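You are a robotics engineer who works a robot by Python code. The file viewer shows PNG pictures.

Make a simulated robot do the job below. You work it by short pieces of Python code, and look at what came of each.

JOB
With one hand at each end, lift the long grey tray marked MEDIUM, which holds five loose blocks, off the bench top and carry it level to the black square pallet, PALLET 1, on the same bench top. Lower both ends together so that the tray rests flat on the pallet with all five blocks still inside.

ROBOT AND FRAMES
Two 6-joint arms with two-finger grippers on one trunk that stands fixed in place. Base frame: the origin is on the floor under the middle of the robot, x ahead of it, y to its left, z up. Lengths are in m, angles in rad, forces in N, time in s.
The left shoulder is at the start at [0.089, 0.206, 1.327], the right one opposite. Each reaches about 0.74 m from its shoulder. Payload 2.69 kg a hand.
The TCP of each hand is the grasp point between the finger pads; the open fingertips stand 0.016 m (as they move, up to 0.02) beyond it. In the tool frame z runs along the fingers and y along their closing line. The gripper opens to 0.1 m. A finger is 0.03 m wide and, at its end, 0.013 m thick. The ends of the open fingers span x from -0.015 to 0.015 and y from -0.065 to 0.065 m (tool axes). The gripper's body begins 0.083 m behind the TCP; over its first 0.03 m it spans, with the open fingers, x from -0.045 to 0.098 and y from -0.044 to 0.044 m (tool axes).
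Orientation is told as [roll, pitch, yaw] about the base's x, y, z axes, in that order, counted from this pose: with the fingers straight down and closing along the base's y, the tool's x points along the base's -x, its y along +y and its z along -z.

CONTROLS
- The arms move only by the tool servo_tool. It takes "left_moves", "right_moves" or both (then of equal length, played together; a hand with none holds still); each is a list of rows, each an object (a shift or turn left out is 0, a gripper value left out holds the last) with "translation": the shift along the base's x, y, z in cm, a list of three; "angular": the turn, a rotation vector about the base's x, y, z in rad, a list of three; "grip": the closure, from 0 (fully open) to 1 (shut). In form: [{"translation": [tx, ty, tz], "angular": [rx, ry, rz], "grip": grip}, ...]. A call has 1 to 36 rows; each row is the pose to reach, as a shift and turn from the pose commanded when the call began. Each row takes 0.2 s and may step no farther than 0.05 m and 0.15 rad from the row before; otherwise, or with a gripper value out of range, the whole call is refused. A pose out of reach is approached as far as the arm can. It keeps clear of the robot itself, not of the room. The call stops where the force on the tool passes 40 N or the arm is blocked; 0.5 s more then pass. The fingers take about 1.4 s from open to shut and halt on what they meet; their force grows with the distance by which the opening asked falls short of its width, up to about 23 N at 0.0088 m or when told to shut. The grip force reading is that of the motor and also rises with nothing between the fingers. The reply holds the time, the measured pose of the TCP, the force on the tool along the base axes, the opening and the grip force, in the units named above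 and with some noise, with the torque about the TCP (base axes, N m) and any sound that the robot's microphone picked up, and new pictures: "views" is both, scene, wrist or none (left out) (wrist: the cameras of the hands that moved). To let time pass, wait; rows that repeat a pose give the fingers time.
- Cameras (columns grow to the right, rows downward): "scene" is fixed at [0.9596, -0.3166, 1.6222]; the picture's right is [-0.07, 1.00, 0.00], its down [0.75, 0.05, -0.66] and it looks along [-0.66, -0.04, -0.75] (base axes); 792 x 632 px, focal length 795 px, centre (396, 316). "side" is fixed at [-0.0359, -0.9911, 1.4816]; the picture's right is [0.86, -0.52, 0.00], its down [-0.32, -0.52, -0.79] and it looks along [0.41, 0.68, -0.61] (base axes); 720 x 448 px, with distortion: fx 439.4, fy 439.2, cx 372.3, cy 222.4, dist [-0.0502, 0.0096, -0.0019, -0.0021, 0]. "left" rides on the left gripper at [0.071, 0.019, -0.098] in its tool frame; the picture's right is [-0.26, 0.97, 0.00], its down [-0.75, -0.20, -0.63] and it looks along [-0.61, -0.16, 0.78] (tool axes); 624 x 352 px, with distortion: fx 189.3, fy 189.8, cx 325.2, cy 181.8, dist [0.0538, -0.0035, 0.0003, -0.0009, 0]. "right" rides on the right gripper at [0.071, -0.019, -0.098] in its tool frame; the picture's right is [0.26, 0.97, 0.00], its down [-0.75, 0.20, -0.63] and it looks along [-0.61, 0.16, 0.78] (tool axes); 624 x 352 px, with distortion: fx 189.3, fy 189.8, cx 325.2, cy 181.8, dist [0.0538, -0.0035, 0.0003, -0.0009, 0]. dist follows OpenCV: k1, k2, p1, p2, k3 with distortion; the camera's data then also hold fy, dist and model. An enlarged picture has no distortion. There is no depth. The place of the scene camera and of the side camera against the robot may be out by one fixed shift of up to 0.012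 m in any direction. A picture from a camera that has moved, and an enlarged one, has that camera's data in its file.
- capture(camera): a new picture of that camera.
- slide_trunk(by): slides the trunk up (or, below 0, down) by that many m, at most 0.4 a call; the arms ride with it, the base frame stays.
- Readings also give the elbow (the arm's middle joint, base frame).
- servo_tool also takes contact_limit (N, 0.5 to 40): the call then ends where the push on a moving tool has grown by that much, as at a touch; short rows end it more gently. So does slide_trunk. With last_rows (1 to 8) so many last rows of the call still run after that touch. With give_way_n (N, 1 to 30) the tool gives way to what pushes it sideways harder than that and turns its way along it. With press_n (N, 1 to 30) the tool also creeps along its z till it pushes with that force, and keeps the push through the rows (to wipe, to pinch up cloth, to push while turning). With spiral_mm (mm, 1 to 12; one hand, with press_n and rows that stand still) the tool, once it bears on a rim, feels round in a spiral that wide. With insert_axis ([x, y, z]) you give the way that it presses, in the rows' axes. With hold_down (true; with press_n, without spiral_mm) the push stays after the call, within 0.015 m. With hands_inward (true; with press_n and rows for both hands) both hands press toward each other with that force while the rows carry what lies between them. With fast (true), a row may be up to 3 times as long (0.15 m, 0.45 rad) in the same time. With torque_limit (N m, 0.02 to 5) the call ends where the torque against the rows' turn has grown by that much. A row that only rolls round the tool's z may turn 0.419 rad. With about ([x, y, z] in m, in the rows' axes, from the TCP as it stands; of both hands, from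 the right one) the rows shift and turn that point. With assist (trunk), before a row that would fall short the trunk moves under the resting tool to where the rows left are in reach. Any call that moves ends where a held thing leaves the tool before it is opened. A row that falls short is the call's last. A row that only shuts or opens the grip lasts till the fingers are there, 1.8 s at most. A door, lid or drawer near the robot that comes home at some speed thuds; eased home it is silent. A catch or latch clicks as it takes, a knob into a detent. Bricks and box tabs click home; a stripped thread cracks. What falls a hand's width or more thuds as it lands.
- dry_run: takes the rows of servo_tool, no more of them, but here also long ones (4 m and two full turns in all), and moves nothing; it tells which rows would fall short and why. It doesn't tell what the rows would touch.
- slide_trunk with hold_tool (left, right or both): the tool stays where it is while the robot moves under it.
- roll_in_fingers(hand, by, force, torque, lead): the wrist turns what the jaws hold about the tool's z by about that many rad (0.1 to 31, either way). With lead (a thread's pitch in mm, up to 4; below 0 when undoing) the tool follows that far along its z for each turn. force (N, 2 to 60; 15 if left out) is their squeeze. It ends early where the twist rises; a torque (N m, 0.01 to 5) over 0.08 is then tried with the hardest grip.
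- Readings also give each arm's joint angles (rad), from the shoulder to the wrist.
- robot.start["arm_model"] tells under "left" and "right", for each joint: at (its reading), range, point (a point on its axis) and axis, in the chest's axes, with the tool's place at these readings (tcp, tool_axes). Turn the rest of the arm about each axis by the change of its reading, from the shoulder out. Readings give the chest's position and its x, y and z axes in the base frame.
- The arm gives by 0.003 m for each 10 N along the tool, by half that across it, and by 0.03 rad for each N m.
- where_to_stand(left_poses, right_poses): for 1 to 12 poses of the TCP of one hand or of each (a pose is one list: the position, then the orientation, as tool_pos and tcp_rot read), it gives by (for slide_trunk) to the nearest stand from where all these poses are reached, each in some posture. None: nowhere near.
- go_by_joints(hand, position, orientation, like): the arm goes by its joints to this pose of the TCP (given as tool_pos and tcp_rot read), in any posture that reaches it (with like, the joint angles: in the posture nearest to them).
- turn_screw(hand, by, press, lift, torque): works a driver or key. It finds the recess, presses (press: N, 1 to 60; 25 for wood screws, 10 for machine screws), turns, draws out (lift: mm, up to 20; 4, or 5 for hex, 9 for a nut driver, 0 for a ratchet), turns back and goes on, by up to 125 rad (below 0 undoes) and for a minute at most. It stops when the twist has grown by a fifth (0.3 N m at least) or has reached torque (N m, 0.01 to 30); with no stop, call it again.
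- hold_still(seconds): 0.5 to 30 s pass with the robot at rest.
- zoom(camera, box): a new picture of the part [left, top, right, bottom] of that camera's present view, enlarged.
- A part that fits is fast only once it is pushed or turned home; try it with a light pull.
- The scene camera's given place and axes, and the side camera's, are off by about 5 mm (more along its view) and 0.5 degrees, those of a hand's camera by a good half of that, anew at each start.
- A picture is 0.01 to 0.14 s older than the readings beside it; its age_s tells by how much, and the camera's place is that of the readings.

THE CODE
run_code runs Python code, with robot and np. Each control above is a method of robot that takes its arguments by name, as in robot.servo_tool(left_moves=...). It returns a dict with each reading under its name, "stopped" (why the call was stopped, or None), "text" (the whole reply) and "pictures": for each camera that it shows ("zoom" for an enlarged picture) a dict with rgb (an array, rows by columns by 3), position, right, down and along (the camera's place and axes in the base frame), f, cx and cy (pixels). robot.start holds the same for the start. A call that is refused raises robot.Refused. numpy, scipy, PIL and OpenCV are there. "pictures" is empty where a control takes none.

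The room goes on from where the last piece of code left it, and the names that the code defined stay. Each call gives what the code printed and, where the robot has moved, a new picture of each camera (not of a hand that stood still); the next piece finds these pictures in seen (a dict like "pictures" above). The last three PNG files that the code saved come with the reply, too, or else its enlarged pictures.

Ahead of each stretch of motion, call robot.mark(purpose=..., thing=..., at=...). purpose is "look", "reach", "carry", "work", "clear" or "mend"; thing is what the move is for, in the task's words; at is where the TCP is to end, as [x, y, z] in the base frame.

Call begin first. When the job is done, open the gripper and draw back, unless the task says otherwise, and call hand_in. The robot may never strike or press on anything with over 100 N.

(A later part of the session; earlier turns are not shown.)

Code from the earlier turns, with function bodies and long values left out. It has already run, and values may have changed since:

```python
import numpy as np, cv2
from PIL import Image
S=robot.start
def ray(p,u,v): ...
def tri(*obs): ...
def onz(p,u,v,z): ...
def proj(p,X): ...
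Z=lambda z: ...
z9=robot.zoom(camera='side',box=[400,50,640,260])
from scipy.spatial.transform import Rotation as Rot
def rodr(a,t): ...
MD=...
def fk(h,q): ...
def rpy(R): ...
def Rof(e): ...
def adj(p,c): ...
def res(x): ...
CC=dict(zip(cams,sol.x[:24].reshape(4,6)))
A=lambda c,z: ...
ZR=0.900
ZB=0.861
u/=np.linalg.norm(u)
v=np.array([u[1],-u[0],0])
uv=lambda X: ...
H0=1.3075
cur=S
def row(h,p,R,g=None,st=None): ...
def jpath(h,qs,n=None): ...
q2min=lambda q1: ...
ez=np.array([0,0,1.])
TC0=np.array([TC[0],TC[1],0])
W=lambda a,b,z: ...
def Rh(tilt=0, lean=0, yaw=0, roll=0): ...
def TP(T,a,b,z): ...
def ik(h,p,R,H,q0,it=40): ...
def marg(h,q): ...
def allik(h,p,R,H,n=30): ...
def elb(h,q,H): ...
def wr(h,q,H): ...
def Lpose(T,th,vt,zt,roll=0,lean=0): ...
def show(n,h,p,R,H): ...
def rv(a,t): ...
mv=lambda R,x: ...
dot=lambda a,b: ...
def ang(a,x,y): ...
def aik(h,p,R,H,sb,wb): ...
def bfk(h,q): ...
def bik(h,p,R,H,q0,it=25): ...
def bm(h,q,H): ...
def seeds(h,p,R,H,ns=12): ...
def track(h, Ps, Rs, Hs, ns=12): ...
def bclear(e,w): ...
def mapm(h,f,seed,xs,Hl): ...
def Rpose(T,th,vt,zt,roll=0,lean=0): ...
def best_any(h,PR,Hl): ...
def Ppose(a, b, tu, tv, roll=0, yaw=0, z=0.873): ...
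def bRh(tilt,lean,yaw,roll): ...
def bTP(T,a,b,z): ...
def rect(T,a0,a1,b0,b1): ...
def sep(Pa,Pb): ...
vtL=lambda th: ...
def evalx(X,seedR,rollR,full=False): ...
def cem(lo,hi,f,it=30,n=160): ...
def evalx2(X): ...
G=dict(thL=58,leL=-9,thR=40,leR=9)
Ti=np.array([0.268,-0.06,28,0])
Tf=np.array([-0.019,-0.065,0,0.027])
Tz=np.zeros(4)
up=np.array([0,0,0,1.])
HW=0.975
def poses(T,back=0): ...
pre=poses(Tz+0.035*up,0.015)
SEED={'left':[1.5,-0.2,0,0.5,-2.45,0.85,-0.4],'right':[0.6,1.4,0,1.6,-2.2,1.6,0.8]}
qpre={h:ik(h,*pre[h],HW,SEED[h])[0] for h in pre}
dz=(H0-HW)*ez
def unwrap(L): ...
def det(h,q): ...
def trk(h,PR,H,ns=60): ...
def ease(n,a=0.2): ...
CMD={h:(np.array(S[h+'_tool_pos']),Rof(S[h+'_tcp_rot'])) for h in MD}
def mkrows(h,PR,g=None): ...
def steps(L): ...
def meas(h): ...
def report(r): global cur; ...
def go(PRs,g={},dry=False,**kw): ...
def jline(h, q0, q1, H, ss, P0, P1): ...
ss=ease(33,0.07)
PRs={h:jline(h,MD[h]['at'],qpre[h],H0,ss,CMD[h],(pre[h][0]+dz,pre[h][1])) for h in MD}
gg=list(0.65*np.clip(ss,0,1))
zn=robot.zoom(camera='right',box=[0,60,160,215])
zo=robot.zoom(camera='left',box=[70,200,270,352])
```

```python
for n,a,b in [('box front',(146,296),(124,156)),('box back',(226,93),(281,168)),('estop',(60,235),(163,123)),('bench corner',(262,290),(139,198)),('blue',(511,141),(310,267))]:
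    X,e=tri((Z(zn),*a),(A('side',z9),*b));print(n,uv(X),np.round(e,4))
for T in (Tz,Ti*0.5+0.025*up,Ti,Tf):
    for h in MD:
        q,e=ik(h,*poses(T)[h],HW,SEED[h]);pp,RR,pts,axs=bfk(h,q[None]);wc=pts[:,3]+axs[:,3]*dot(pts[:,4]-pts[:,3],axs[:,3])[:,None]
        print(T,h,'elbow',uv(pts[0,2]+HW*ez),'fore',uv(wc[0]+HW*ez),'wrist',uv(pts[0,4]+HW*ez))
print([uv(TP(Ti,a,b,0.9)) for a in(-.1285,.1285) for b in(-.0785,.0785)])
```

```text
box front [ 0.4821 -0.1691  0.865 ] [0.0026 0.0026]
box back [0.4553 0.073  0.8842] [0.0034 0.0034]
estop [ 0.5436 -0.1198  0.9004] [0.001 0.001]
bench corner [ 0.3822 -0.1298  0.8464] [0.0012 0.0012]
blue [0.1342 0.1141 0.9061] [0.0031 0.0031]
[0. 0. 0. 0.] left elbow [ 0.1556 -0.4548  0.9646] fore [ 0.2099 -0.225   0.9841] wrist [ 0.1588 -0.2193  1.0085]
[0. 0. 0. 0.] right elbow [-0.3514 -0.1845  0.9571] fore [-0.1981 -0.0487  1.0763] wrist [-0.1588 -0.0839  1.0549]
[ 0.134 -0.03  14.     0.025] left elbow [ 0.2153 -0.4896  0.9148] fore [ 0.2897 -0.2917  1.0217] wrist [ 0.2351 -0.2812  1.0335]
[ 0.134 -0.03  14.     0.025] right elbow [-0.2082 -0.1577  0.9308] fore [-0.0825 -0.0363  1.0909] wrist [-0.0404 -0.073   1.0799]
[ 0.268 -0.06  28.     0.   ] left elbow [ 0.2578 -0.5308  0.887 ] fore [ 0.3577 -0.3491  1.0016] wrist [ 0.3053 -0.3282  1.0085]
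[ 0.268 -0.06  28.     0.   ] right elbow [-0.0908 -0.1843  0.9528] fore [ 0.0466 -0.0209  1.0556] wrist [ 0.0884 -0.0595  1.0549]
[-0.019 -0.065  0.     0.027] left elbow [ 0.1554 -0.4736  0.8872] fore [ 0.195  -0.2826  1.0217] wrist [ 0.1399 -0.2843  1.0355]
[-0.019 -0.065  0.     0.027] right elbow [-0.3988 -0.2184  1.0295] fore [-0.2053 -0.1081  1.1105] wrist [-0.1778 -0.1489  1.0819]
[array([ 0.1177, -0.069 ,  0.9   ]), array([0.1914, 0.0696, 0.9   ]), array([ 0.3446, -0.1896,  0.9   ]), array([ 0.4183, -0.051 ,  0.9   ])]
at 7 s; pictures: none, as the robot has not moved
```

```python
for n,o in [('box back',[(Z(zn),226,93),(A('side',z9),281,168),(Z(zo),425,44)]),('knob',[(Z(zn),126,163),(A('side',z9),214,140),(Z(zo),381,144)]),('estop',[(Z(zn),60,235),(A('side',z9),163,123),(Z(zo),370,230)]),('bench corner',[(Z(zn),262,290),(A('side',z9),139,198),(Z(zo),526,193)]),('start',[(A('side',z9),178,86),(Z(zo),181,290)])]:
    X,e=tri(*o);print(n,uv(X),np.round(e,4))
zp=robot.zoom(camera='side',box=[140,0,420,130]);p=A('side',zp);im=p['rgb'].copy()
e=np.array(cur['right_elbow']);c=proj(p,e)[0];dep=(e-p['position'])@p['along']
for rr in (0.002,0.04,0.05,0.06):cv2.circle(im,tuple(int(a) for a in c),int(p['f']*rr/dep),(255,255,0),1)
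Image.fromarray(im).save('elbow.png')
q=np.array(cur['right_joint angles']);print(fk('right',q)[2][3]+H0*ez,e,uv(TC0+fk('right',q)[3][3]))
for H in (0.975,1.0):
  for s in np.linspace(0,1,9):
    T=Ti*s+0.025*up*(0<s<1);q,er=ik('right',*poses(T)['right'],H,SEED['right']);print(H,T,elb('right',q,H),uv(TC0+fk('right',q)[3][3]))
```

```text
box back [0.4487 0.0709 0.8868] [0.0058 0.0015 0.0045]
knob [ 0.5012 -0.032   0.8999] [0.0065 0.0039 0.0032]
estop [ 0.503  -0.1139  0.921 ] [0.0081 0.0042 0.0044]
bench corner [ 0.3656 -0.1258  0.8576] [0.0046 0.0037 0.0031]
start [ 0.7406 -0.1193  0.8905] [0.0003 0.0003]
[ 0.184 -0.481  1.312] [ 0.1842 -0.4817  1.3132] [-0.5565 -0.2571  0.79  ]
0.975 [0. 0. 0. 0.] [-0.3514 -0.1845  0.9571] [-0.5042 -0.1737  0.8459]
0.975 [ 0.0335 -0.0075  3.5     0.025 ] [-0.3111 -0.1688  0.9511] [-0.6614 -0.1313  0.7384]
0.975 [ 0.067 -0.015  7.     0.025] [-0.2764 -0.1612  0.94  ] [-0.7417 -0.042   0.6694]
0.975 [ 0.1005 -0.0225 10.5     0.025 ] [-0.2418 -0.1577  0.9334] [-0.7951  0.0496  0.6044]
0.975 [ 0.134 -0.03  14.     0.025] [-0.2082 -0.1577  0.9308] [-0.8275  0.1397  0.5437]
0.975 [ 0.1675 -0.0375 17.5     0.025 ] [-0.1758 -0.1606  0.9326] [-0.8433  0.2256  0.4878]
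0.975 [ 0.201 -0.045 21.     0.025] [-0.1449 -0.166   0.9389] [-0.8461  0.3055  0.4367]
0.975 [ 0.2345 -0.0525 24.5     0.025 ] [-0.1156 -0.1737  0.9511] [-0.8391  0.3786  0.3905]
0.975 [ 0.268 -0.06  28.     0.   ] [-0.0908 -0.1843  0.9528] [-0.8132  0.4559  0.3617]
1.0 [0. 0. 0. 0.] [-0.3559 -0.1881  0.9706] [-0.4722 -0.1277  0.8722]
1.0 [ 0.0335 -0.0075  3.5     0.025 ] [-0.3177 -0.1727  0.9637] [-0.6259 -0.0978  0.7738]
1.0 [ 0.067 -0.015  7.     0.025] [-0.2829 -0.1651  0.951 ] [-0.7116 -0.0134  0.7024]
1.0 [ 0.1005 -0.0225 10.5     0.025 ] [-0.2481 -0.1613  0.9432] [-0.7698  0.0741  0.634 ]
1.0 [ 0.134 -0.03  14.     0.025] [-0.2141 -0.161   0.9398] [-0.8062  0.1607  0.5694]
1.0 [ 0.1675 -0.0375 17.5     0.025 ] [-0.1812 -0.1635  0.9408] [-0.8252  0.2437  0.5096]
1.0 [ 0.201 -0.045 21.     0.025] [-0.1498 -0.1683  0.9466] [-0.8306  0.3211  0.4549]
1.0 [ 0.2345 -0.0525 24.5     0.025 ] [-0.1197 -0.1752  0.9582] [-0.8257  0.3919  0.4057]
1.0 [ 0.268 -0.06  28.     0.   ] [-0.094  -0.1858  0.9605] [-0.8014  0.4689  0.3714]
at 7 s; pictures: elbow.png
```

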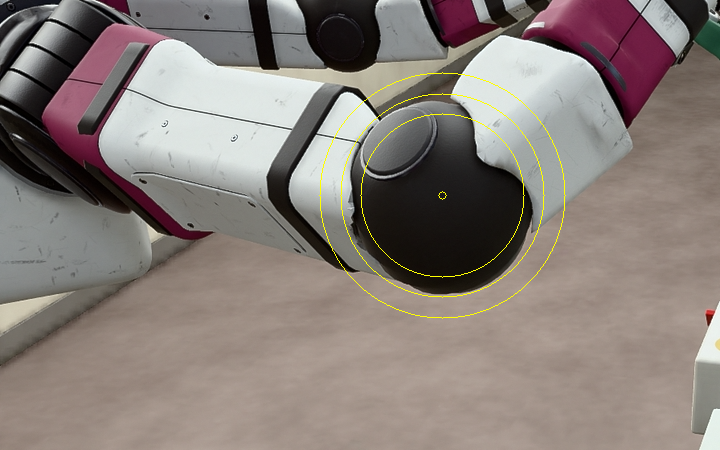

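```python
def boxd(X,b):
    Y=np.c_[dot(X-TC0,u),dot(X-TC0,v),X[:,2]];return np.linalg.norm(np.maximum(np.maximum(np.array(b[0])-Y,Y-np.array(b[1])),0),axis=1).min()
BENCH=([-2,-0.129,0.8],[0.357,0.5,ZB]);BOX=([0.44,-0.175,0.7],[0.8,0.08,0.93]);DEV=([0.085,0.081,ZB],[0.285,0.32,0.925]);HEAD=([0.14,0.15,1.08],[0.24,0.32,1.17]);BINS=([-0.7,0.127,ZB],[-0.335,0.35,0.912])
palbox=lambda a,b:([a-0.125,b-0.125,ZB],[a+0.125,b+0.125,0.883])
def armclear(h,q,H,boxes):
    pp,RR,pts,axs=bfk(h,q[None]);wc=pts[0,3]+axs[0,3]*dot(pts[0,4]-pts[0,3],axs[0,3]);s=np.linspace(0,1,12)[:,None]
    X=np.r_[pts[0,1]+(pts[0,2]-pts[0,1])*s,pts[0,2]+(wc-pts[0,2])*s,pts[0,4][None]]+H*ez
    return min(boxd(X,b) for b in boxes)-0.05
def chk(h,PR,H,q0,boxes,v_=False):
    q=np.array(q0,float);ms=[];cl=[];Q=[]
    for p,R in PR:
        q,e=ik(h,p,R,H,q);ms.append(bm(h,q[None],H)[0,:8]-(e>2e-4));cl.append(armclear(h,q,H,boxes));Q.append(q)
    ms=np.array(ms);i,j=np.unravel_index(ms.argmin(),ms.shape)
    return '%s m %.2f (row %d, c%d) clear %.3f (row %d) dq %.2f'%(h,ms.min(),i,j,min(cl),np.argmin(cl),np.abs(np.diff(Q,axis=0)).max() if len(Q)>1 else 0),q
sm=lambda x:(lambda t:t*t*(3-2*t))(np.clip(x,0,1))
def carry1(lift,n=32,endz=0.012):
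    out=[]
    for t in np.arange(1,n+1)/n:
        s=sm((t-0.12)/0.78);T=Ti*s;T[1]=Ti[1]*(0.85*s+0.15*sm((t-0.03)/0.2));T[3]=lift*sm(t/0.33)-(lift-endz)*sm((t-0.62)/0.38);out.append(T)
    return out
for H in (0.975,0.99,1.005):
  for lift in (0.045,0.06,0.075):
    Ts=[Tz]+carry1(lift)+[Ti]
    print(H,lift,[chk(h,[poses(T)[h] for T in Ts],H,SEED[h],[BENCH,BOX,DEV,HEAD,palbox(-0.367,-0.031)])[0] for h in MD])
```

```text
0.975 0.045 ['left m 0.10 (row 1, c2) clear 0.106 (row 0) dq 0.05', 'right m 0.14 (row 29, c4) clear 0.012 (row 14) dq 0.06']
0.975 0.06 ['left m 0.10 (row 1, c2) clear 0.106 (row 0) dq 0.05', 'right m 0.14 (row 29, c4) clear 0.022 (row 14) dq 0.06']
0.975 0.075 ['left m 0.10 (row 1, c2) clear 0.106 (row 0) dq 0.05', 'right m 0.14 (row 28, c4) clear 0.029 (row 0) dq 0.06']
0.99 0.045 ['left m 0.09 (row 0, c2) clear 0.106 (row 0) dq 0.05', 'right m 0.14 (row 33, c4) clear 0.017 (row 15) dq 0.06']
0.99 0.06 ['left m 0.09 (row 0, c2) clear 0.106 (row 0) dq 0.05', 'right m 0.14 (row 33, c4) clear 0.027 (row 14) dq 0.06']
0.99 0.075 ['left m 0.09 (row 0, c2) clear 0.106 (row 0) dq 0.05', 'right m 0.14 (row 33, c4) clear 0.037 (row 14) dq 0.06']
1.005 0.045 ['left m 0.08 (row 0, c2) clear 0.106 (row 0) dq 0.05', 'right m 0.14 (row 33, c4) clear 0.022 (row 15) dq 0.06']
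1.005 0.06 ['left m 0.08 (row 0, c2) clear 0.106 (row 0) dq 0.05', 'right m 0.14 (row 33, c4) clear 0.032 (row 15) dq 0.06']
1.005 0.075 ['left m 0.08 (row 0, c2) clear 0.106 (row 0) dq 0.05', 'right m 0.14 (row 33, c4) clear 0.042 (row 15) dq 0.06']
at 7 s; pictures: none, as the robot has not moved
```

```python
HW=0.995
print(robot.dry_run(**{h+'_moves':mkrows(h,[(poses(T)[h][0]+(H0-HW)*ez,poses(T)[h][1]) for T in [Tz-0.003*up]+carry1(0.065)+[Ti-0.004*up]]) for h in MD})['text'])
def trunk(by,**kw):
    h0=cur['chest position'][2];r=robot.slide_trunk(by=float(by),**kw);d=r['chest position'][2]-h0
    for h in MD:
        if kw.get('hold_tool') not in (h,'both'):CMD[h]=(CMD[h][0]+d*ez,CMD[h][1])
    report(r);return r
r=trunk(HW-H0)
```

```text
every row is in reach
time: 11.5
left_tool_pos: [0.6036, -0.2279, 0.9629]
left_tcp_rot: [0.147, 1.013, 2.356]
left_ft_force: [-0.1, -0.3, -0.7]
left_moment: [0.03, 0.01, 0.02]
left_finger_gap: 0.0354
left_gripper_force: 0.0
left_joint angles: [1.527, -0.176, 0.0, 0.569, -2.503, 0.993, -0.319]
left_elbow: [0.3464, 0.0785, 0.9905]
right_tool_pos: [0.492, -0.4784, 0.9675]
right_tcp_rot: [-0.162, 0.703, 2.362]
right_ft_force: [0.3, 0.3, 0.2]
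right_moment: [0.0, -0.02, 0.01]
right_finger_gap: 0.0354
right_gripper_force: 0.0
right_joint angles: [0.695, 1.415, 0.0, 1.574, -2.124, 1.66, 0.778]
right_elbow: [0.1832, -0.4833, 1.0001]
trunk travel left (down, up): [-0.553, 0.387]
chest position: [-0.0007, -0.0005, 0.9958]
chest axes: [[1.0, 0.0, 0.0], [0.0, 1.0, 0.0002], [0.0, -0.0002, 1.0]]
left uvz [ 0.1286 -0.0595  0.9629] err [ 0.0001 -0.0008 -0.002 ] [ 0.0033 -0.0043  0.0006]
right uvz [-0.1282  0.0367  0.9675] err [0.0006 0.0006 0.0005] [-0.0007 -0.0061  0.0012]
at 12 s; pictures: scene, right, left, side
```

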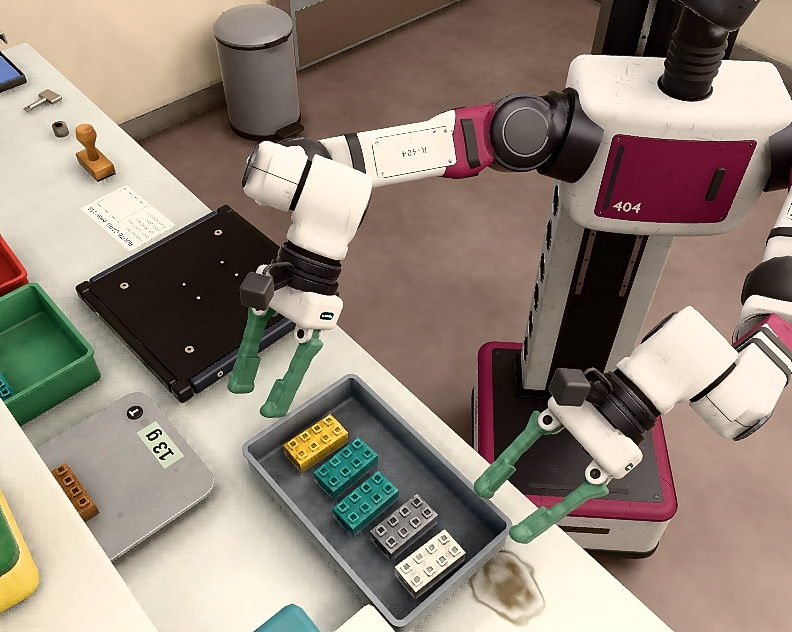

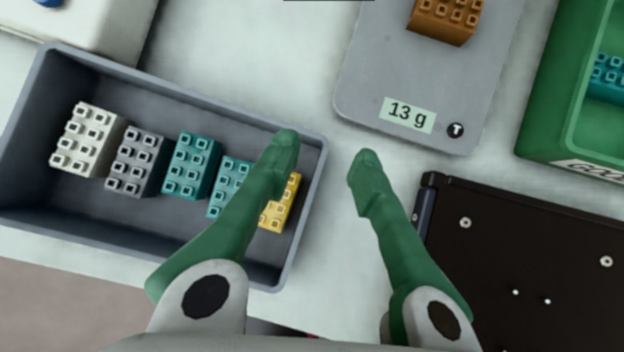

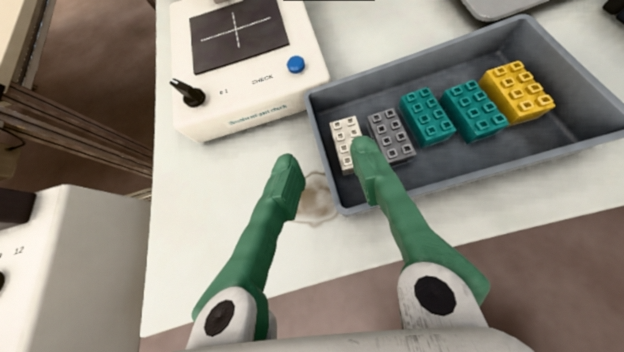

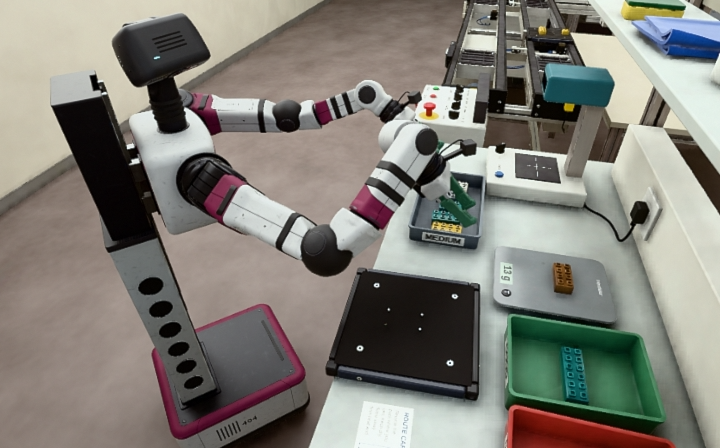

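```python
def rimpts(T,a,b,z=ZR,n=30):
    c=[(-a,-b),(a,-b),(a,b),(-a,b),(-a,-b)]
    return np.array([TP(T,c[i][0]+(c[i+1][0]-c[i][0])*s,c[i][1]+(c[i+1][1]-c[i][1])*s,z) for i in range(4) for s in np.linspace(0,1,n)])
def tips(h):
    p,R=meas(h);g=cur[h+'_finger_gap'];y=g/2+0.0065;z=-0.075+np.sqrt(0.0885**2-(y-0.032)**2)
    return np.array([p+R@[x,s*y,z] for s in(-1,1) for x in(-0.015,0,0.015)])
def ov(p,name,lines=(),pts=(),k=1):
    im=cv2.resize(np.ascontiguousarray(p['rgb']),None,fx=k,fy=k,interpolation=cv2.INTER_CUBIC)
    for L in lines:cv2.polylines(im,[np.round(proj(p,L)*k*16).astype(np.int32)],False,(255,0,0),1,cv2.LINE_AA,4)
    for X in pts:
        for c in proj(p,X):cv2.circle(im,tuple(int(round(a*k)) for a in c),3,(255,255,0),1)
    Image.fromarray(im).save(name)
zq=robot.zoom(camera='left',box=[240,50,480,240]);zr=robot.zoom(camera='right',box=[190,110,430,300]);zs=robot.zoom(camera='scene',box=[210,300,620,600])
LN=[rimpts(Tz,.1285,.0785),rimpts(Tz,.1223,.0728)]
ov(A('left',zq),'a.png',LN,[tips('left')],1.5);ov(A('right',zr),'b.png',LN,[tips('right')],1.5);ov(A('scene',zs),'c.png',LN,[tips('left'),tips('right')],1.3)
L2=adj(seen['left'],CC['left']);X,e=tri((L2,60,187),(A('side',z9),281,168));print('box back',uv(X),e)
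X,e=tri((L2,140,338),(A('side',z9),139,198));print('bench corner',uv(X),e)
```

```text
box back [0.4568 0.0692 0.8814] [0.0016498149675452998, 0.0016498149675450192]
bench corner [ 0.3622 -0.1269  0.8572] [0.001628079306253824, 0.0016280793062535728]
at 12 s; pictures: a.png, b.png, c.png
```

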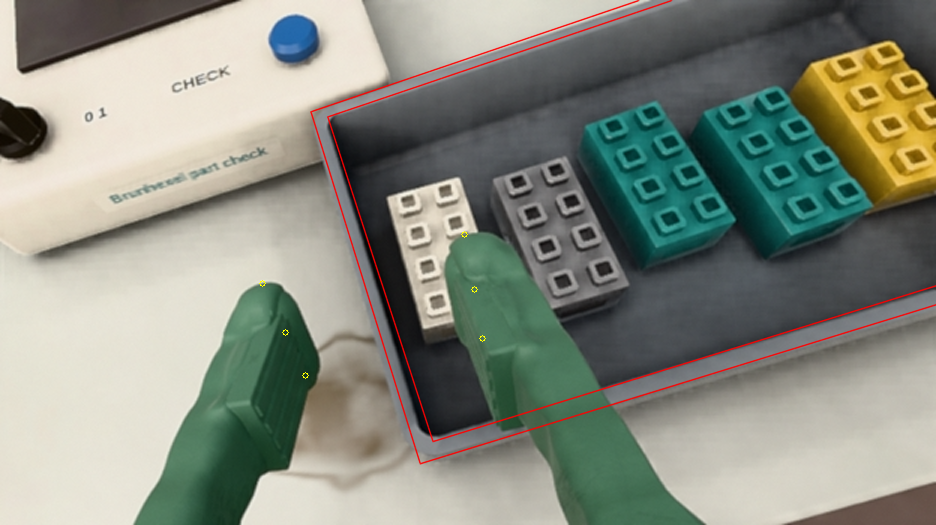

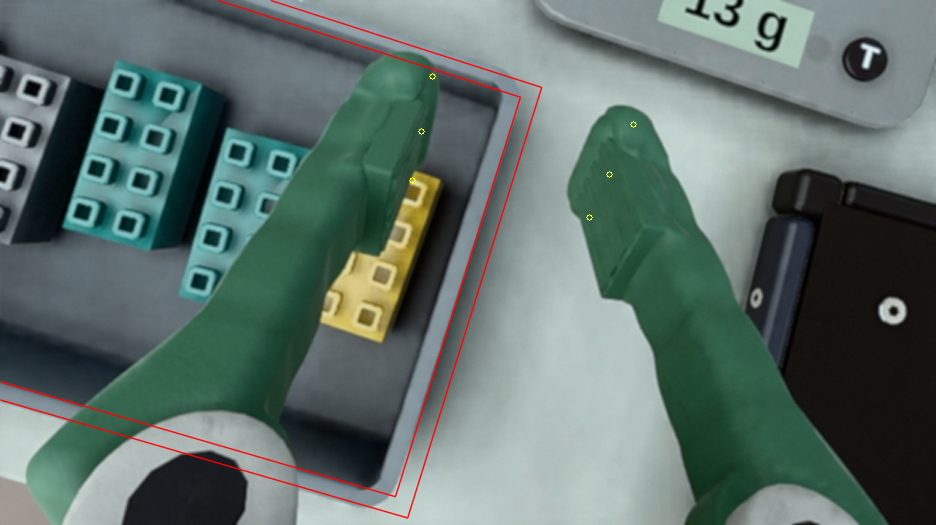

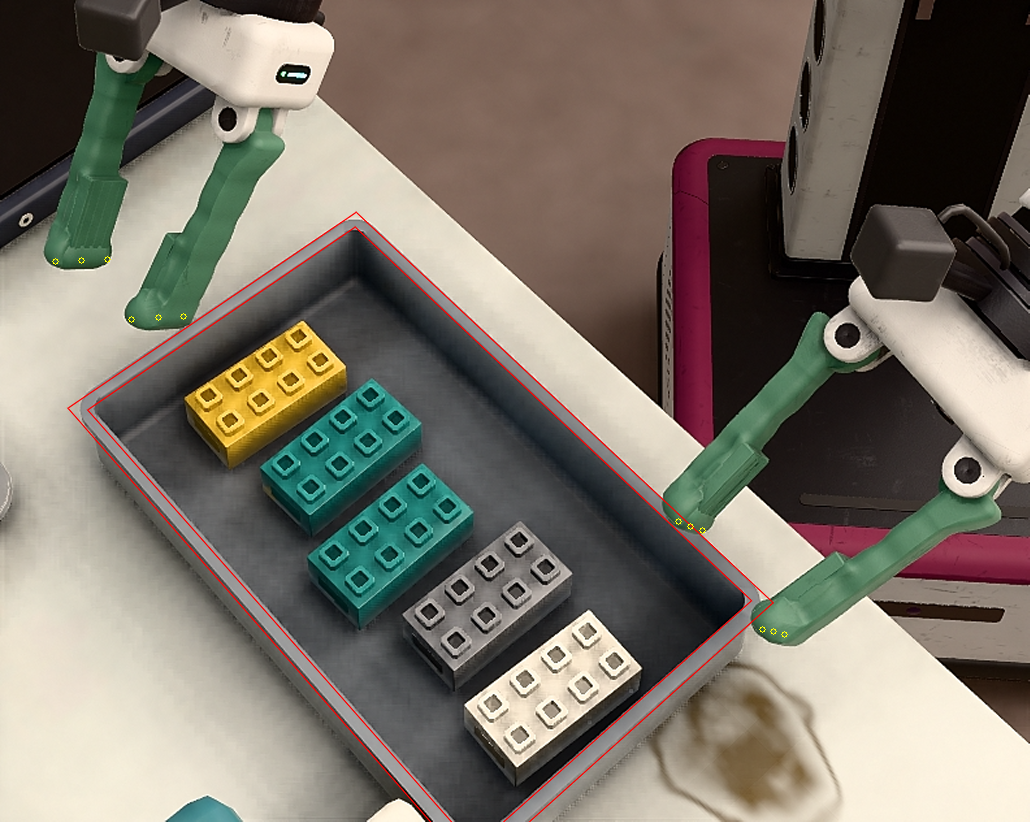

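```python
def lin(P0,P1,ss):
    rvv=Rot.from_matrix(P1[1]@P0[1].T).as_rotvec()
    return [(P0[0]+(P1[0]-P0[0])*s,Rot.from_rotvec(rvv*s).as_matrix()@P0[1]) for s in ss]
ss=list(ease(8,0.4))+[1,1]
PRs={h:lin(CMD[h],poses(Tz)[h],ss) for h in MD}
gg=[0.65+0.08*s for s in ss[:8]]+[1,1]
r=go(PRs,{'left':gg,'right':gg})
zq=robot.zoom(camera='left',box=[240,100,420,260]);zr=robot.zoom(camera='right',box=[240,100,420,260]);zs=robot.zoom(camera='scene',box=[210,340,600,632])
```

```text
[(np.float64(1.35), np.float64(0.0), np.float64(0.0)), (np.float64(1.41), np.float64(0.0), np.float64(0.0))] every row is in reach
time: 14.8
left_tool_pos: [0.6126, -0.2397, 0.8984]
left_tcp_rot: [0.148, 1.013, 2.354]
left_ft_force: [-1.2, -3.2, 0.4]
left_mean force: [-1.07, -3.26, 0.19]
left_moment: [-0.02, -0.01, -0.01]
left_finger_gap: 0.0032
left_gripper_force: 20.4
left_joint angles: [1.482, -0.227, 0.0, 0.372, -2.447, 0.787, -0.473]
left_elbow: [0.3409, 0.066, 0.9718]
right_tool_pos: [0.5026, -0.4828, 0.8984]
right_tcp_rot: [-0.162, 0.7, 2.362]
right_ft_force: [1.5, 2.8, -1.0]
right_mean force: [1.69, 3.13, -0.27]
right_moment: [0.04, -0.04, -0.01]
right_finger_gap: 0.0034
right_gripper_force: 20.1
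right_joint angles: [0.517, 1.356, 0.0, 1.607, -2.185, 1.503, 0.824]
right_elbow: [0.1711, -0.4847, 0.9661]
left joints allow a turn about the tool's z of: [2.443, -3.491]
right joints allow a turn about the tool's z of: [2.094, -3.84]
trunk travel left (down, up): [-0.553, 0.387]
chest position: [-0.0004, -0.0007, 0.9957]
chest axes: [[1.0, 0.0, -0.0003], [0.0, 1.0, 0.0004], [0.0003, -0.0004, 1.0]]
left uvz [ 0.1265 -0.0448  0.8984] err [ 0.0018 -0.0021 -0.0028] [ 0.0029 -0.0039 -0.0023]
right uvz [-0.1239  0.0474  0.8984] err [ 0.0027  0.0012 -0.0014] [ 0.0014 -0.004   0.0012]
at 15 s; pictures: scene, right, left, side, 138_zoom.png, 139_zoom.png, 140_zoom.png
```

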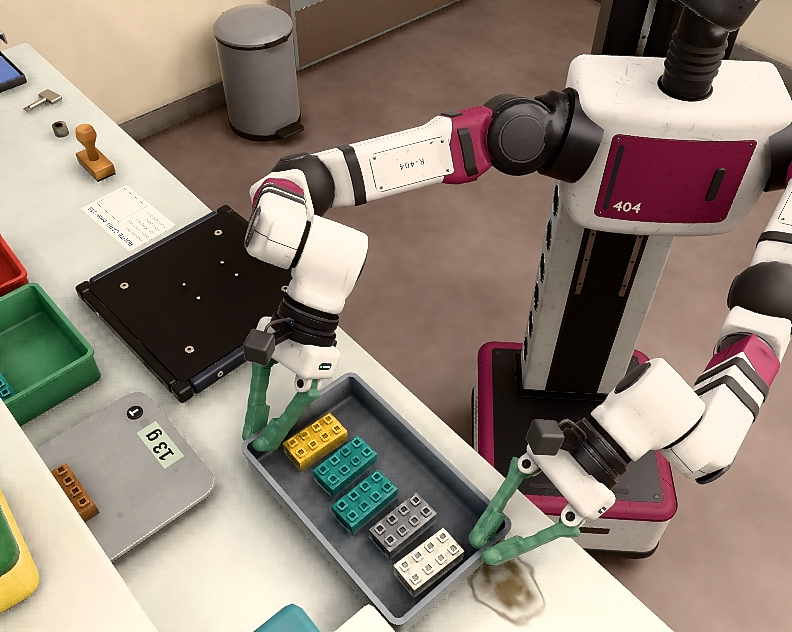

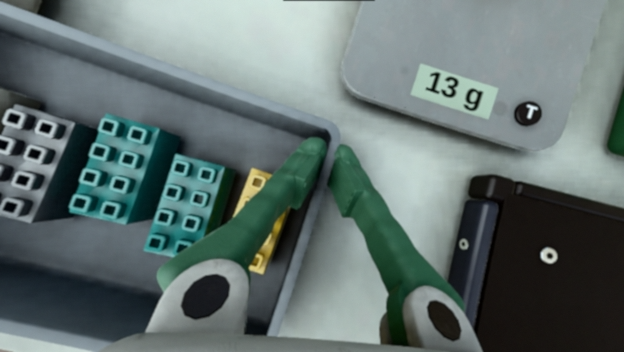

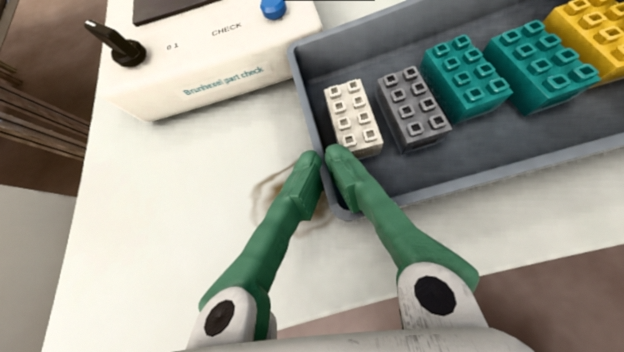

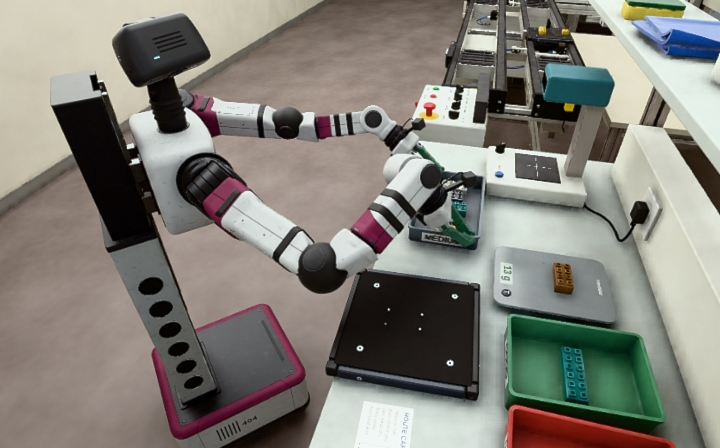

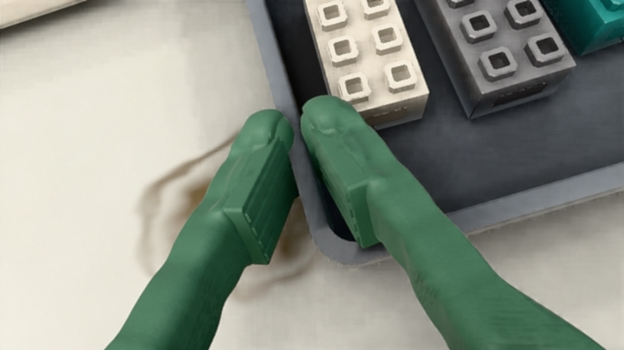

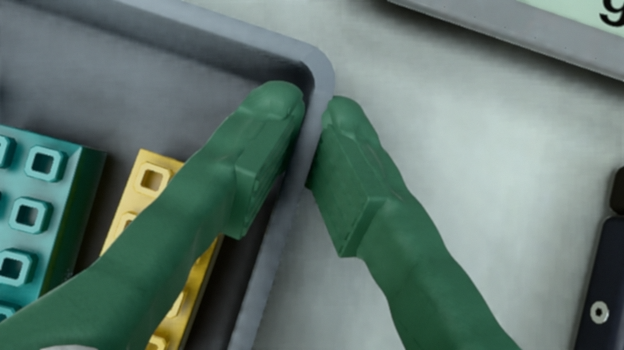

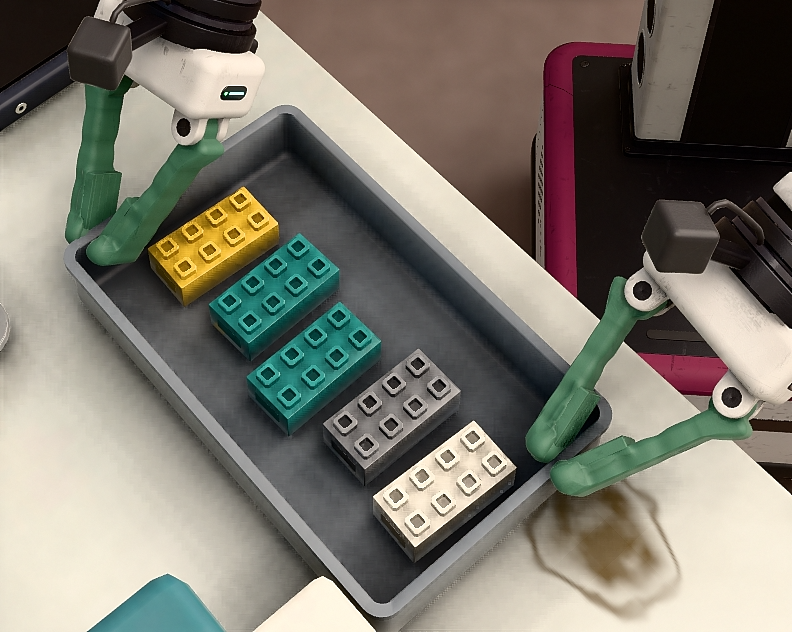

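```python
robot.mark(purpose='carry',thing='grey tray marked MEDIUM, aside to make room for PALLET 1 within reach of both hands',at=[float(a) for a in poses(Ti)['right'][0]])
T1=np.array([0.0,-0.012,0.3,0.045])
Ts=[T1*s for s in ease(8,0.4)]
r=go({h:[poses(T)[h] for T in Ts] for h in MD})
zs=robot.zoom(camera='scene',box=[200,310,600,632]);ov(A('scene',zs),'c.png',[rimpts(T1,.1285,.0785),rimpts(T1,.1223,.0728)],[],1.3)
```

```text
[(np.float64(0.97), np.float64(0.001), np.float64(0.001)), (np.float64(0.96), np.float64(0.001), np.float64(0.001))] every row is in reach
time: 16.8
left_tool_pos: [0.6027, -0.2295, 0.9426]
left_tcp_rot: [0.15, 1.009, 2.36]
left_ft_force: [-0.1, -1.3, 0.2]
left_moment: [0.02, 0.0, 0.05]
left_finger_gap: 0.0
left_gripper_force: 22.0
left_joint angles: [1.466, -0.197, 0.0, 0.614, -2.536, 0.986, -0.321]
left_elbow: [0.341, 0.0774, 0.9728]
right_tool_pos: [0.4938, -0.4744, 0.9435]
right_tcp_rot: [-0.159, 0.701, 2.364]
right_ft_force: [0.5, 0.5, 0.4]
right_moment: [0.01, 0.04, 0.03]
right_finger_gap: 0.0
right_gripper_force: 22.2
right_joint angles: [0.625, 1.403, 0.0, 1.621, -2.136, 1.618, 0.824]
right_elbow: [0.1791, -0.4821, 0.989]
left joints allow a turn about the tool's z of: [2.618, -3.316]
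right joints allow a turn about the tool's z of: [2.094, -3.84]
trunk travel left (down, up): [-0.553, 0.387]
chest position: [-0.0005, -0.0006, 0.9957]
chest axes: [[1.0, 0.0, -0.0002], [0.0, 1.0, 0.0003], [0.0002, -0.0003, 1.0]]
stopped in row 8 (left hand): the held thing left the tool; the commanded pose is now the measured one
left uvz [ 0.1268 -0.059   0.9426] err [0. 0. 0.] [0. 0. 0.]
right uvz [-0.1241  0.0352  0.9435] err [0. 0. 0.] [0. 0. 0.]
at 17 s; pictures: scene, right, left, side, c.png
```

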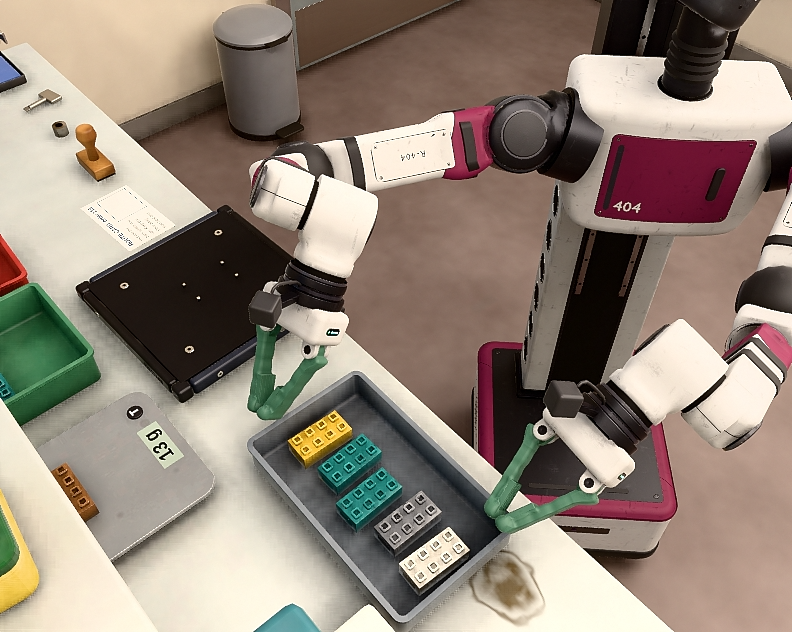

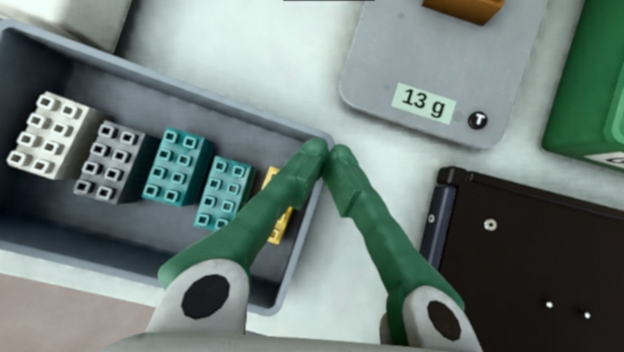

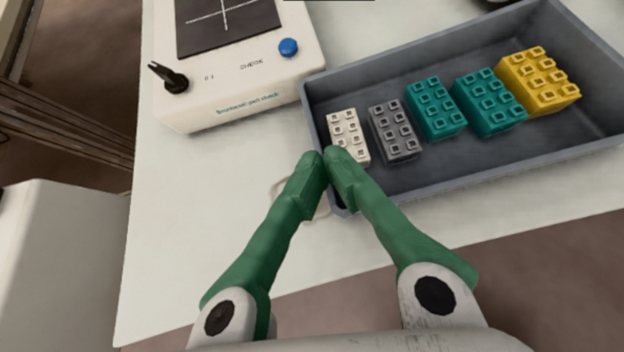

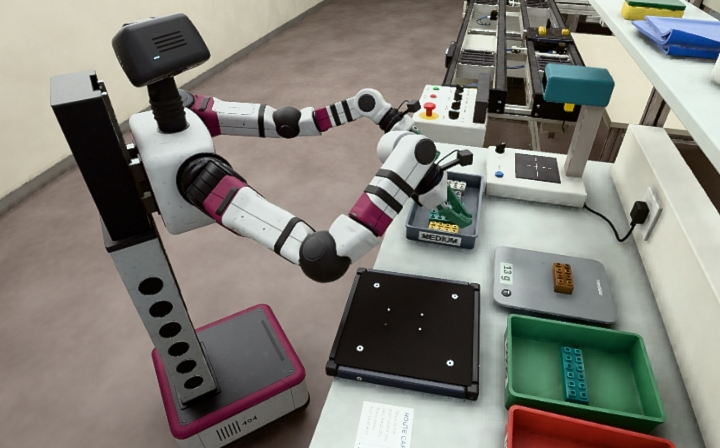

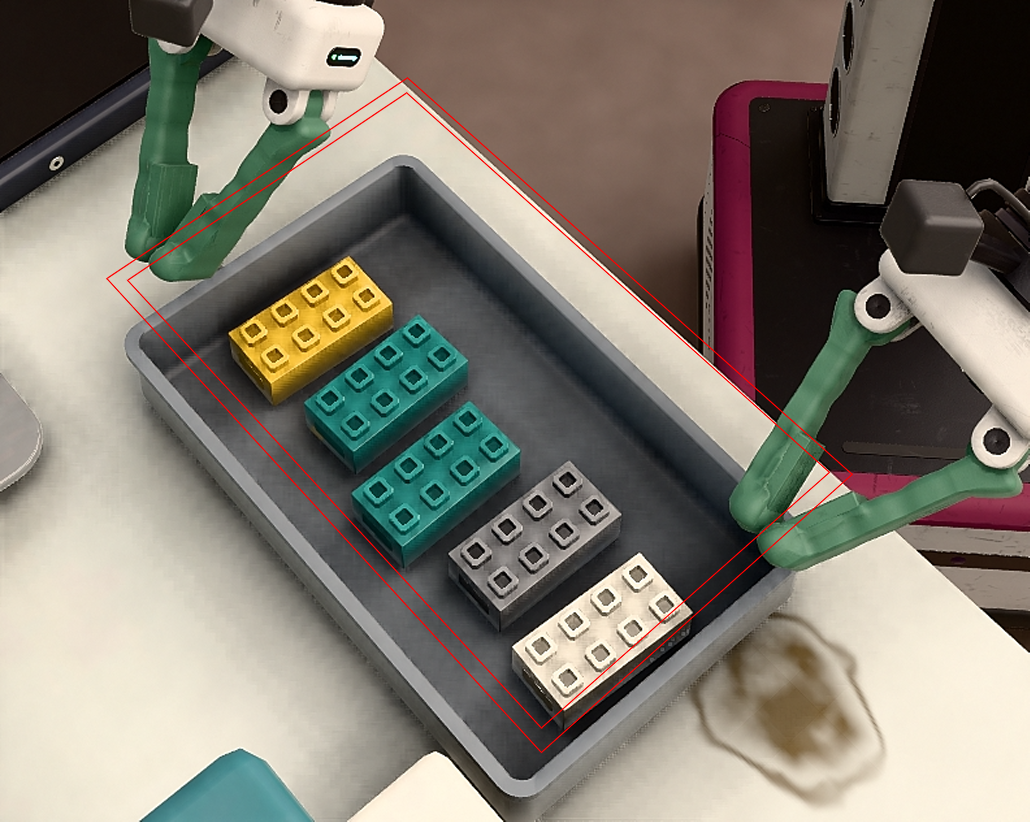

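```python
zd2=robot.zoom(camera='scene',box=[380,500,530,632])
ze2=robot.zoom(camera='scene',box=[235,365,385,485])
zq=robot.zoom(camera='left',box=[270,60,450,230])
```

```text
at 17 s; pictures: 146_zoom.png, 147_zoom.png, 148_zoom.png
```

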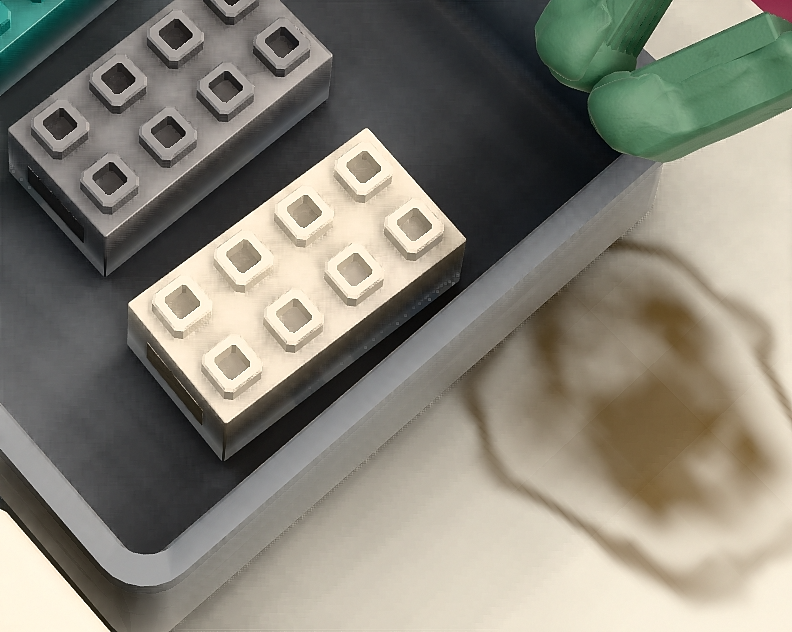

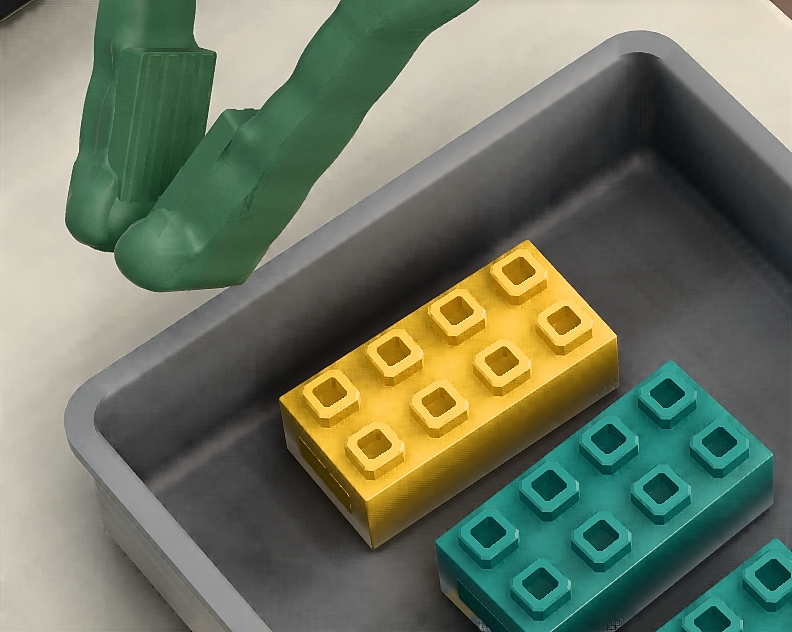

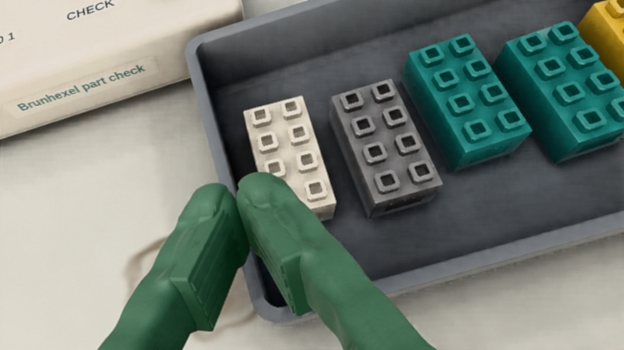

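```python
for n,z,pts,zz in [('Lend inner',zd2,[(200,514),(590,180)],ZR),('near inner',ze2,[(680,73),(780,165)],ZR),('far inner',zd2,[(0,402),(115,536)],ZR),('far inner',ze2,[(115,453),(262,625)],ZR),
  ('Rend outer',ze2,[(100,372),(590,50)],ZR),('white top',zd2,[(128,303),(367,128),(466,241),(226,424)],0.883),('yellow top',ze2,[(279,399),(528,239),(618,335),(366,502)],0.883)]:
    print(n,[uv(onz(A('scene',z),*p,zz)) for p in pts])
Tn=np.array([0.0,-0.0065,-0.3,0])
def poses(T,back=0):
    RL=Rh(G['thL'],G['leL'],T[2],180);RR=Rh(G['thR'],G['leR'],T[2],180)
    return {'left':(TP(T,G['uL'],G['vL'],G['zL'])-(0.009+back)*RL[:,2],RL),'right':(TP(T,G['uR'],G['vR'],G['zR'])-(0.009+back)*RR[:,2],RR)}
for th in (55,58,61):
  for le in (-9,-7,-5):
    for zl in (0.886,0.888):
        G.update(thL=th,leL=le,uL=0.124,zL=zl,vL=-0.073+(0.012+(ZR-zl)*np.sin(np.radians(th)))/np.cos(np.radians(th)),uR=-0.124,vR=0.054,zR=0.885)
        q,e=ik('left',*poses(Tn)['left'],HW,SEED['left'])
        print(th,le,zl,round(G['vL'],4),q.round(2),round(e,4),robot.dry_run(left_moves=mkrows('left',[poses(Tn+0.005*up,0.02)['left'],poses(Tn)['left']]))['text'][:130])
```

```text
Lend inner [array([0.1204, 0.0523, 0.9   ]), array([ 0.1224, -0.0534,  0.9   ])]
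near inner [array([-0.1103, -0.0815,  0.9   ]), array([-0.0777, -0.0817,  0.9   ])]
far inner [array([0.0783, 0.0667, 0.9   ]), array([0.1128, 0.0673, 0.9   ])]
far inner [array([-0.1123,  0.0645,  0.9   ]), array([-0.0615,  0.0655,  0.9   ])]
Rend outer [array([-0.1301,  0.0558,  0.9   ]), array([-0.1279, -0.0709,  0.9   ])]
white top [array([0.0741, 0.0293, 0.883 ]), array([ 0.0786, -0.034 ,  0.883 ]), array([ 0.1102, -0.0317,  0.883 ]), array([0.1058, 0.0315, 0.883 ])]
yellow top [array([-0.1107,  0.0271,  0.883 ]), array([-0.108 , -0.0366,  0.883 ]), array([-0.0765, -0.0355,  0.883 ]), array([-0.0792,  0.0285,  0.883 ])]
55 -9 0.886 -0.0321 [ 1.7  -0.24  0.   -0.1  -2.16  0.62 -0.72] 0.0014 every row is in reach
55 -9 0.888 -0.0349 [ 1.56 -0.22  0.    0.23 -2.39  0.77 -0.51] 0.0 every row is in reach
55 -7 0.886 -0.0321 [ 1.58 -0.23  0.    0.21 -2.43  0.74 -0.47] 0.0 every row is in reach
55 -7 0.888 -0.0349 [ 1.52 -0.23  0.    0.32 -2.5   0.8  -0.41] 0.0 every row is in reach
55 -5 0.886 -0.0321 [ 1.54 -0.24  0.    0.3  -2.54  0.78 -0.37] 0.0 every row is in reach
55 -5 0.888 -0.0349 [ 1.5  -0.24  0.    0.39 -2.59  0.83 -0.34] 0.0 every row is in reach
58 -9 0.886 -0.028 [ 1.56 -0.23  0.    0.16 -2.31  0.67 -0.6 ] 0.0 every row is in reach
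58 -9 0.888 -0.0312 [ 1.5  -0.23  0.    0.3  -2.4   0.74 -0.52] 0.0 every row is in reach
58 -7 0.886 -0.028 [ 1.52 -0.24  0.    0.28 -2.44  0.71 -0.48] 0.0 every row is in reach
58 -7 0.888 -0.0312 [ 1.47 -0.24  0.    0.38 -2.5   0.77 -0.43] 0.0 every row is in reach
58 -5 0.886 -0.028 [ 1.49 -0.25  0.    0.35 -2.55  0.74 -0.39] 0.0 every row is in reach
58 -5 0.888 -0.0312 [ 1.46 -0.25  0.    0.44 -2.59  0.79 -0.36] 0.0 every row is in reach
61 -9 0.886 -0.023 [ 1.53 -0.25  0.    0.17 -2.26  0.61 -0.67] 0.0 every row is in reach
61 -9 0.888 -0.0266 [ 1.47 -0.24  0.    0.32 -2.37  0.69 -0.57] 0.0 every row is in reach
61 -7 0.886 -0.023 [ 1.49 -0.25  0.    0.28 -2.41  0.65 -0.53] 0.0 every row is in reach
61 -7 0.888 -0.0266 [ 1.44 -0.25  0.    0.39 -2.48  0.71 -0.47] 0.0 every row is in reach
61 -5 0.886 -0.023 [ 1.47 -0.26  0.    0.35 -2.52  0.67 -0.43] 0.0 every row is in reach
61 -5 0.888 -0.0266 [ 1.43 -0.26  0.    0.45 -2.57  0.73 -0.39] 0.0 every row is in reach
at 17 s; pictures: scene, side
```

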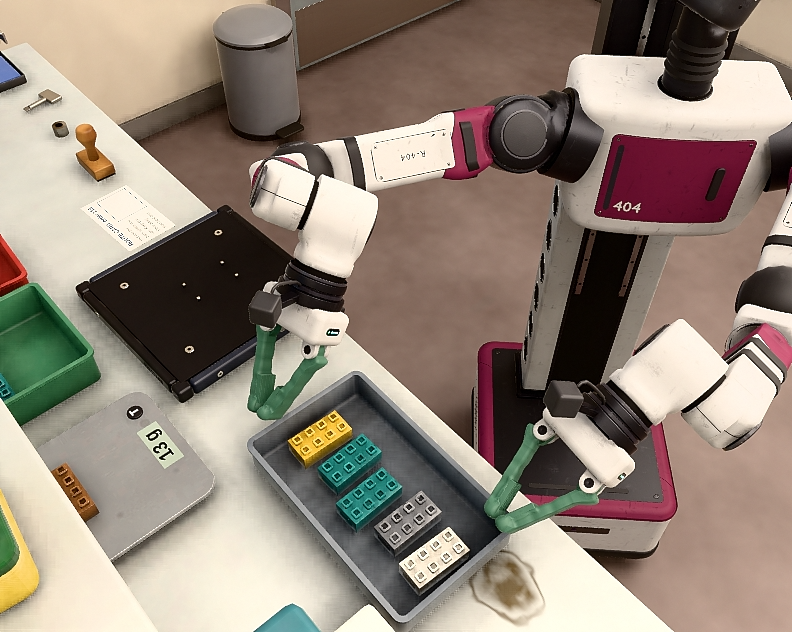

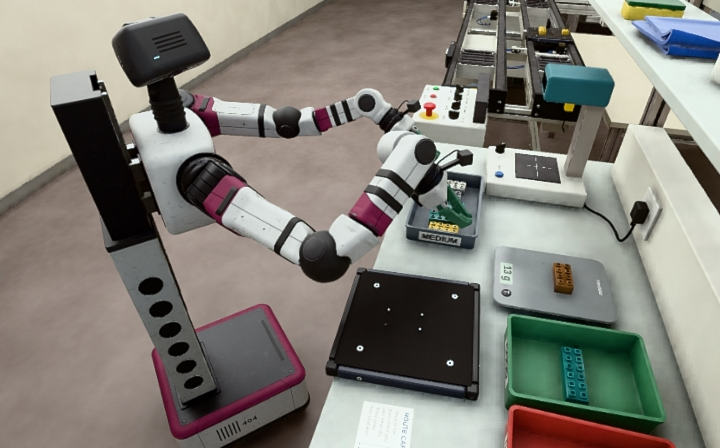

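```python
Tn=np.array([-0.0003,-0.0065,-0.7,0])
G.update(thL=55,leL=-6,uL=0.1248,zL=0.887,vL=-0.0335,thR=40,leR=8,uR=-0.1248,vR=0.053,zR=0.8838)
robot.mark(purpose='mend',thing='both ends of the grey tray marked MEDIUM, gripped deeper after the slip',at=[float(a) for a in poses(Tn)['right'][0]])
def bez(P0,Pm,P1,ss):
    return [((1-s)**2*P0[0]+2*s*(1-s)*Pm+s*s*P1[0],R) for s,(p,R) in zip(ss,lin(P0,P1,ss))]
ss=[0.02,0.06,0.12,0.2,0.3,0.42,0.55,0.68,0.8,0.9,0.97,1]
PRs={h:bez(CMD[h],poses(Tn+0.008*up,0.012)[h][0],poses(Tn)[h],ss) for h in MD}
r=go(PRs,{'left':0.8,'right':0.8},contact_limit=8)
zq=robot.zoom(camera='left',box=[240,100,420,260]);zr=robot.zoom(camera='right',box=[240,100,420,260]);zs=robot.zoom(camera='scene',box=[400,480,560,610])
```

```text
[(np.float64(0.69), np.float64(0.008), np.float64(0.008)), (np.float64(0.7), np.float64(0.004), np.float64(0.004))] every row is in reach
time: 20.0
left_tool_pos: [0.6092, -0.2403, 0.8931]
left_tcp_rot: [0.101, 0.967, 2.342]
left_ft_force: [0.4, -0.4, 0.6]
left_moment: [-0.02, -0.02, 0.01]
left_finger_gap: 0.02
left_gripper_force: 0.1
left_joint angles: [1.518, -0.236, 0.0, 0.337, -2.519, 0.801, -0.405]
left_elbow: [0.3368, 0.0627, 0.9835]
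right_tool_pos: [0.4926, -0.4793, 0.8914]
right_tcp_rot: [-0.14, 0.701, 2.354]
right_ft_force: [0.5, 0.6, -0.1]
right_moment: [0.05, -0.01, -0.04]
right_finger_gap: 0.0199
right_gripper_force: 0.1
right_joint angles: [0.496, 1.353, 0.0, 1.658, -2.21, 1.534, 0.874]
right_elbow: [0.173, -0.4847, 0.9656]
left joints allow a turn about the tool's z of: [2.618, -3.316]
right joints allow a turn about the tool's z of: [2.094, -3.84]
trunk travel left (down, up): [-0.553, 0.387]
chest position: [-0.0007, -0.0006, 0.9957]
chest axes: [[1.0, 0.0, 0.0], [0.0, 1.0, 0.0003], [0.0, -0.0003, 1.0]]
left uvz [ 0.1237 -0.0468  0.8931] err [-0.0023 -0.0009  0.001 ] [-0.0036 -0.0065 -0.0067]
right uvz [-0.1284  0.0378  0.8914] err [-0.0021 -0.0001  0.0008] [-0.0018 -0.0022  0.0025]
at 20 s; pictures: scene, right, left, side, 170_zoom.png, 171_zoom.png, 172_zoom.png
```

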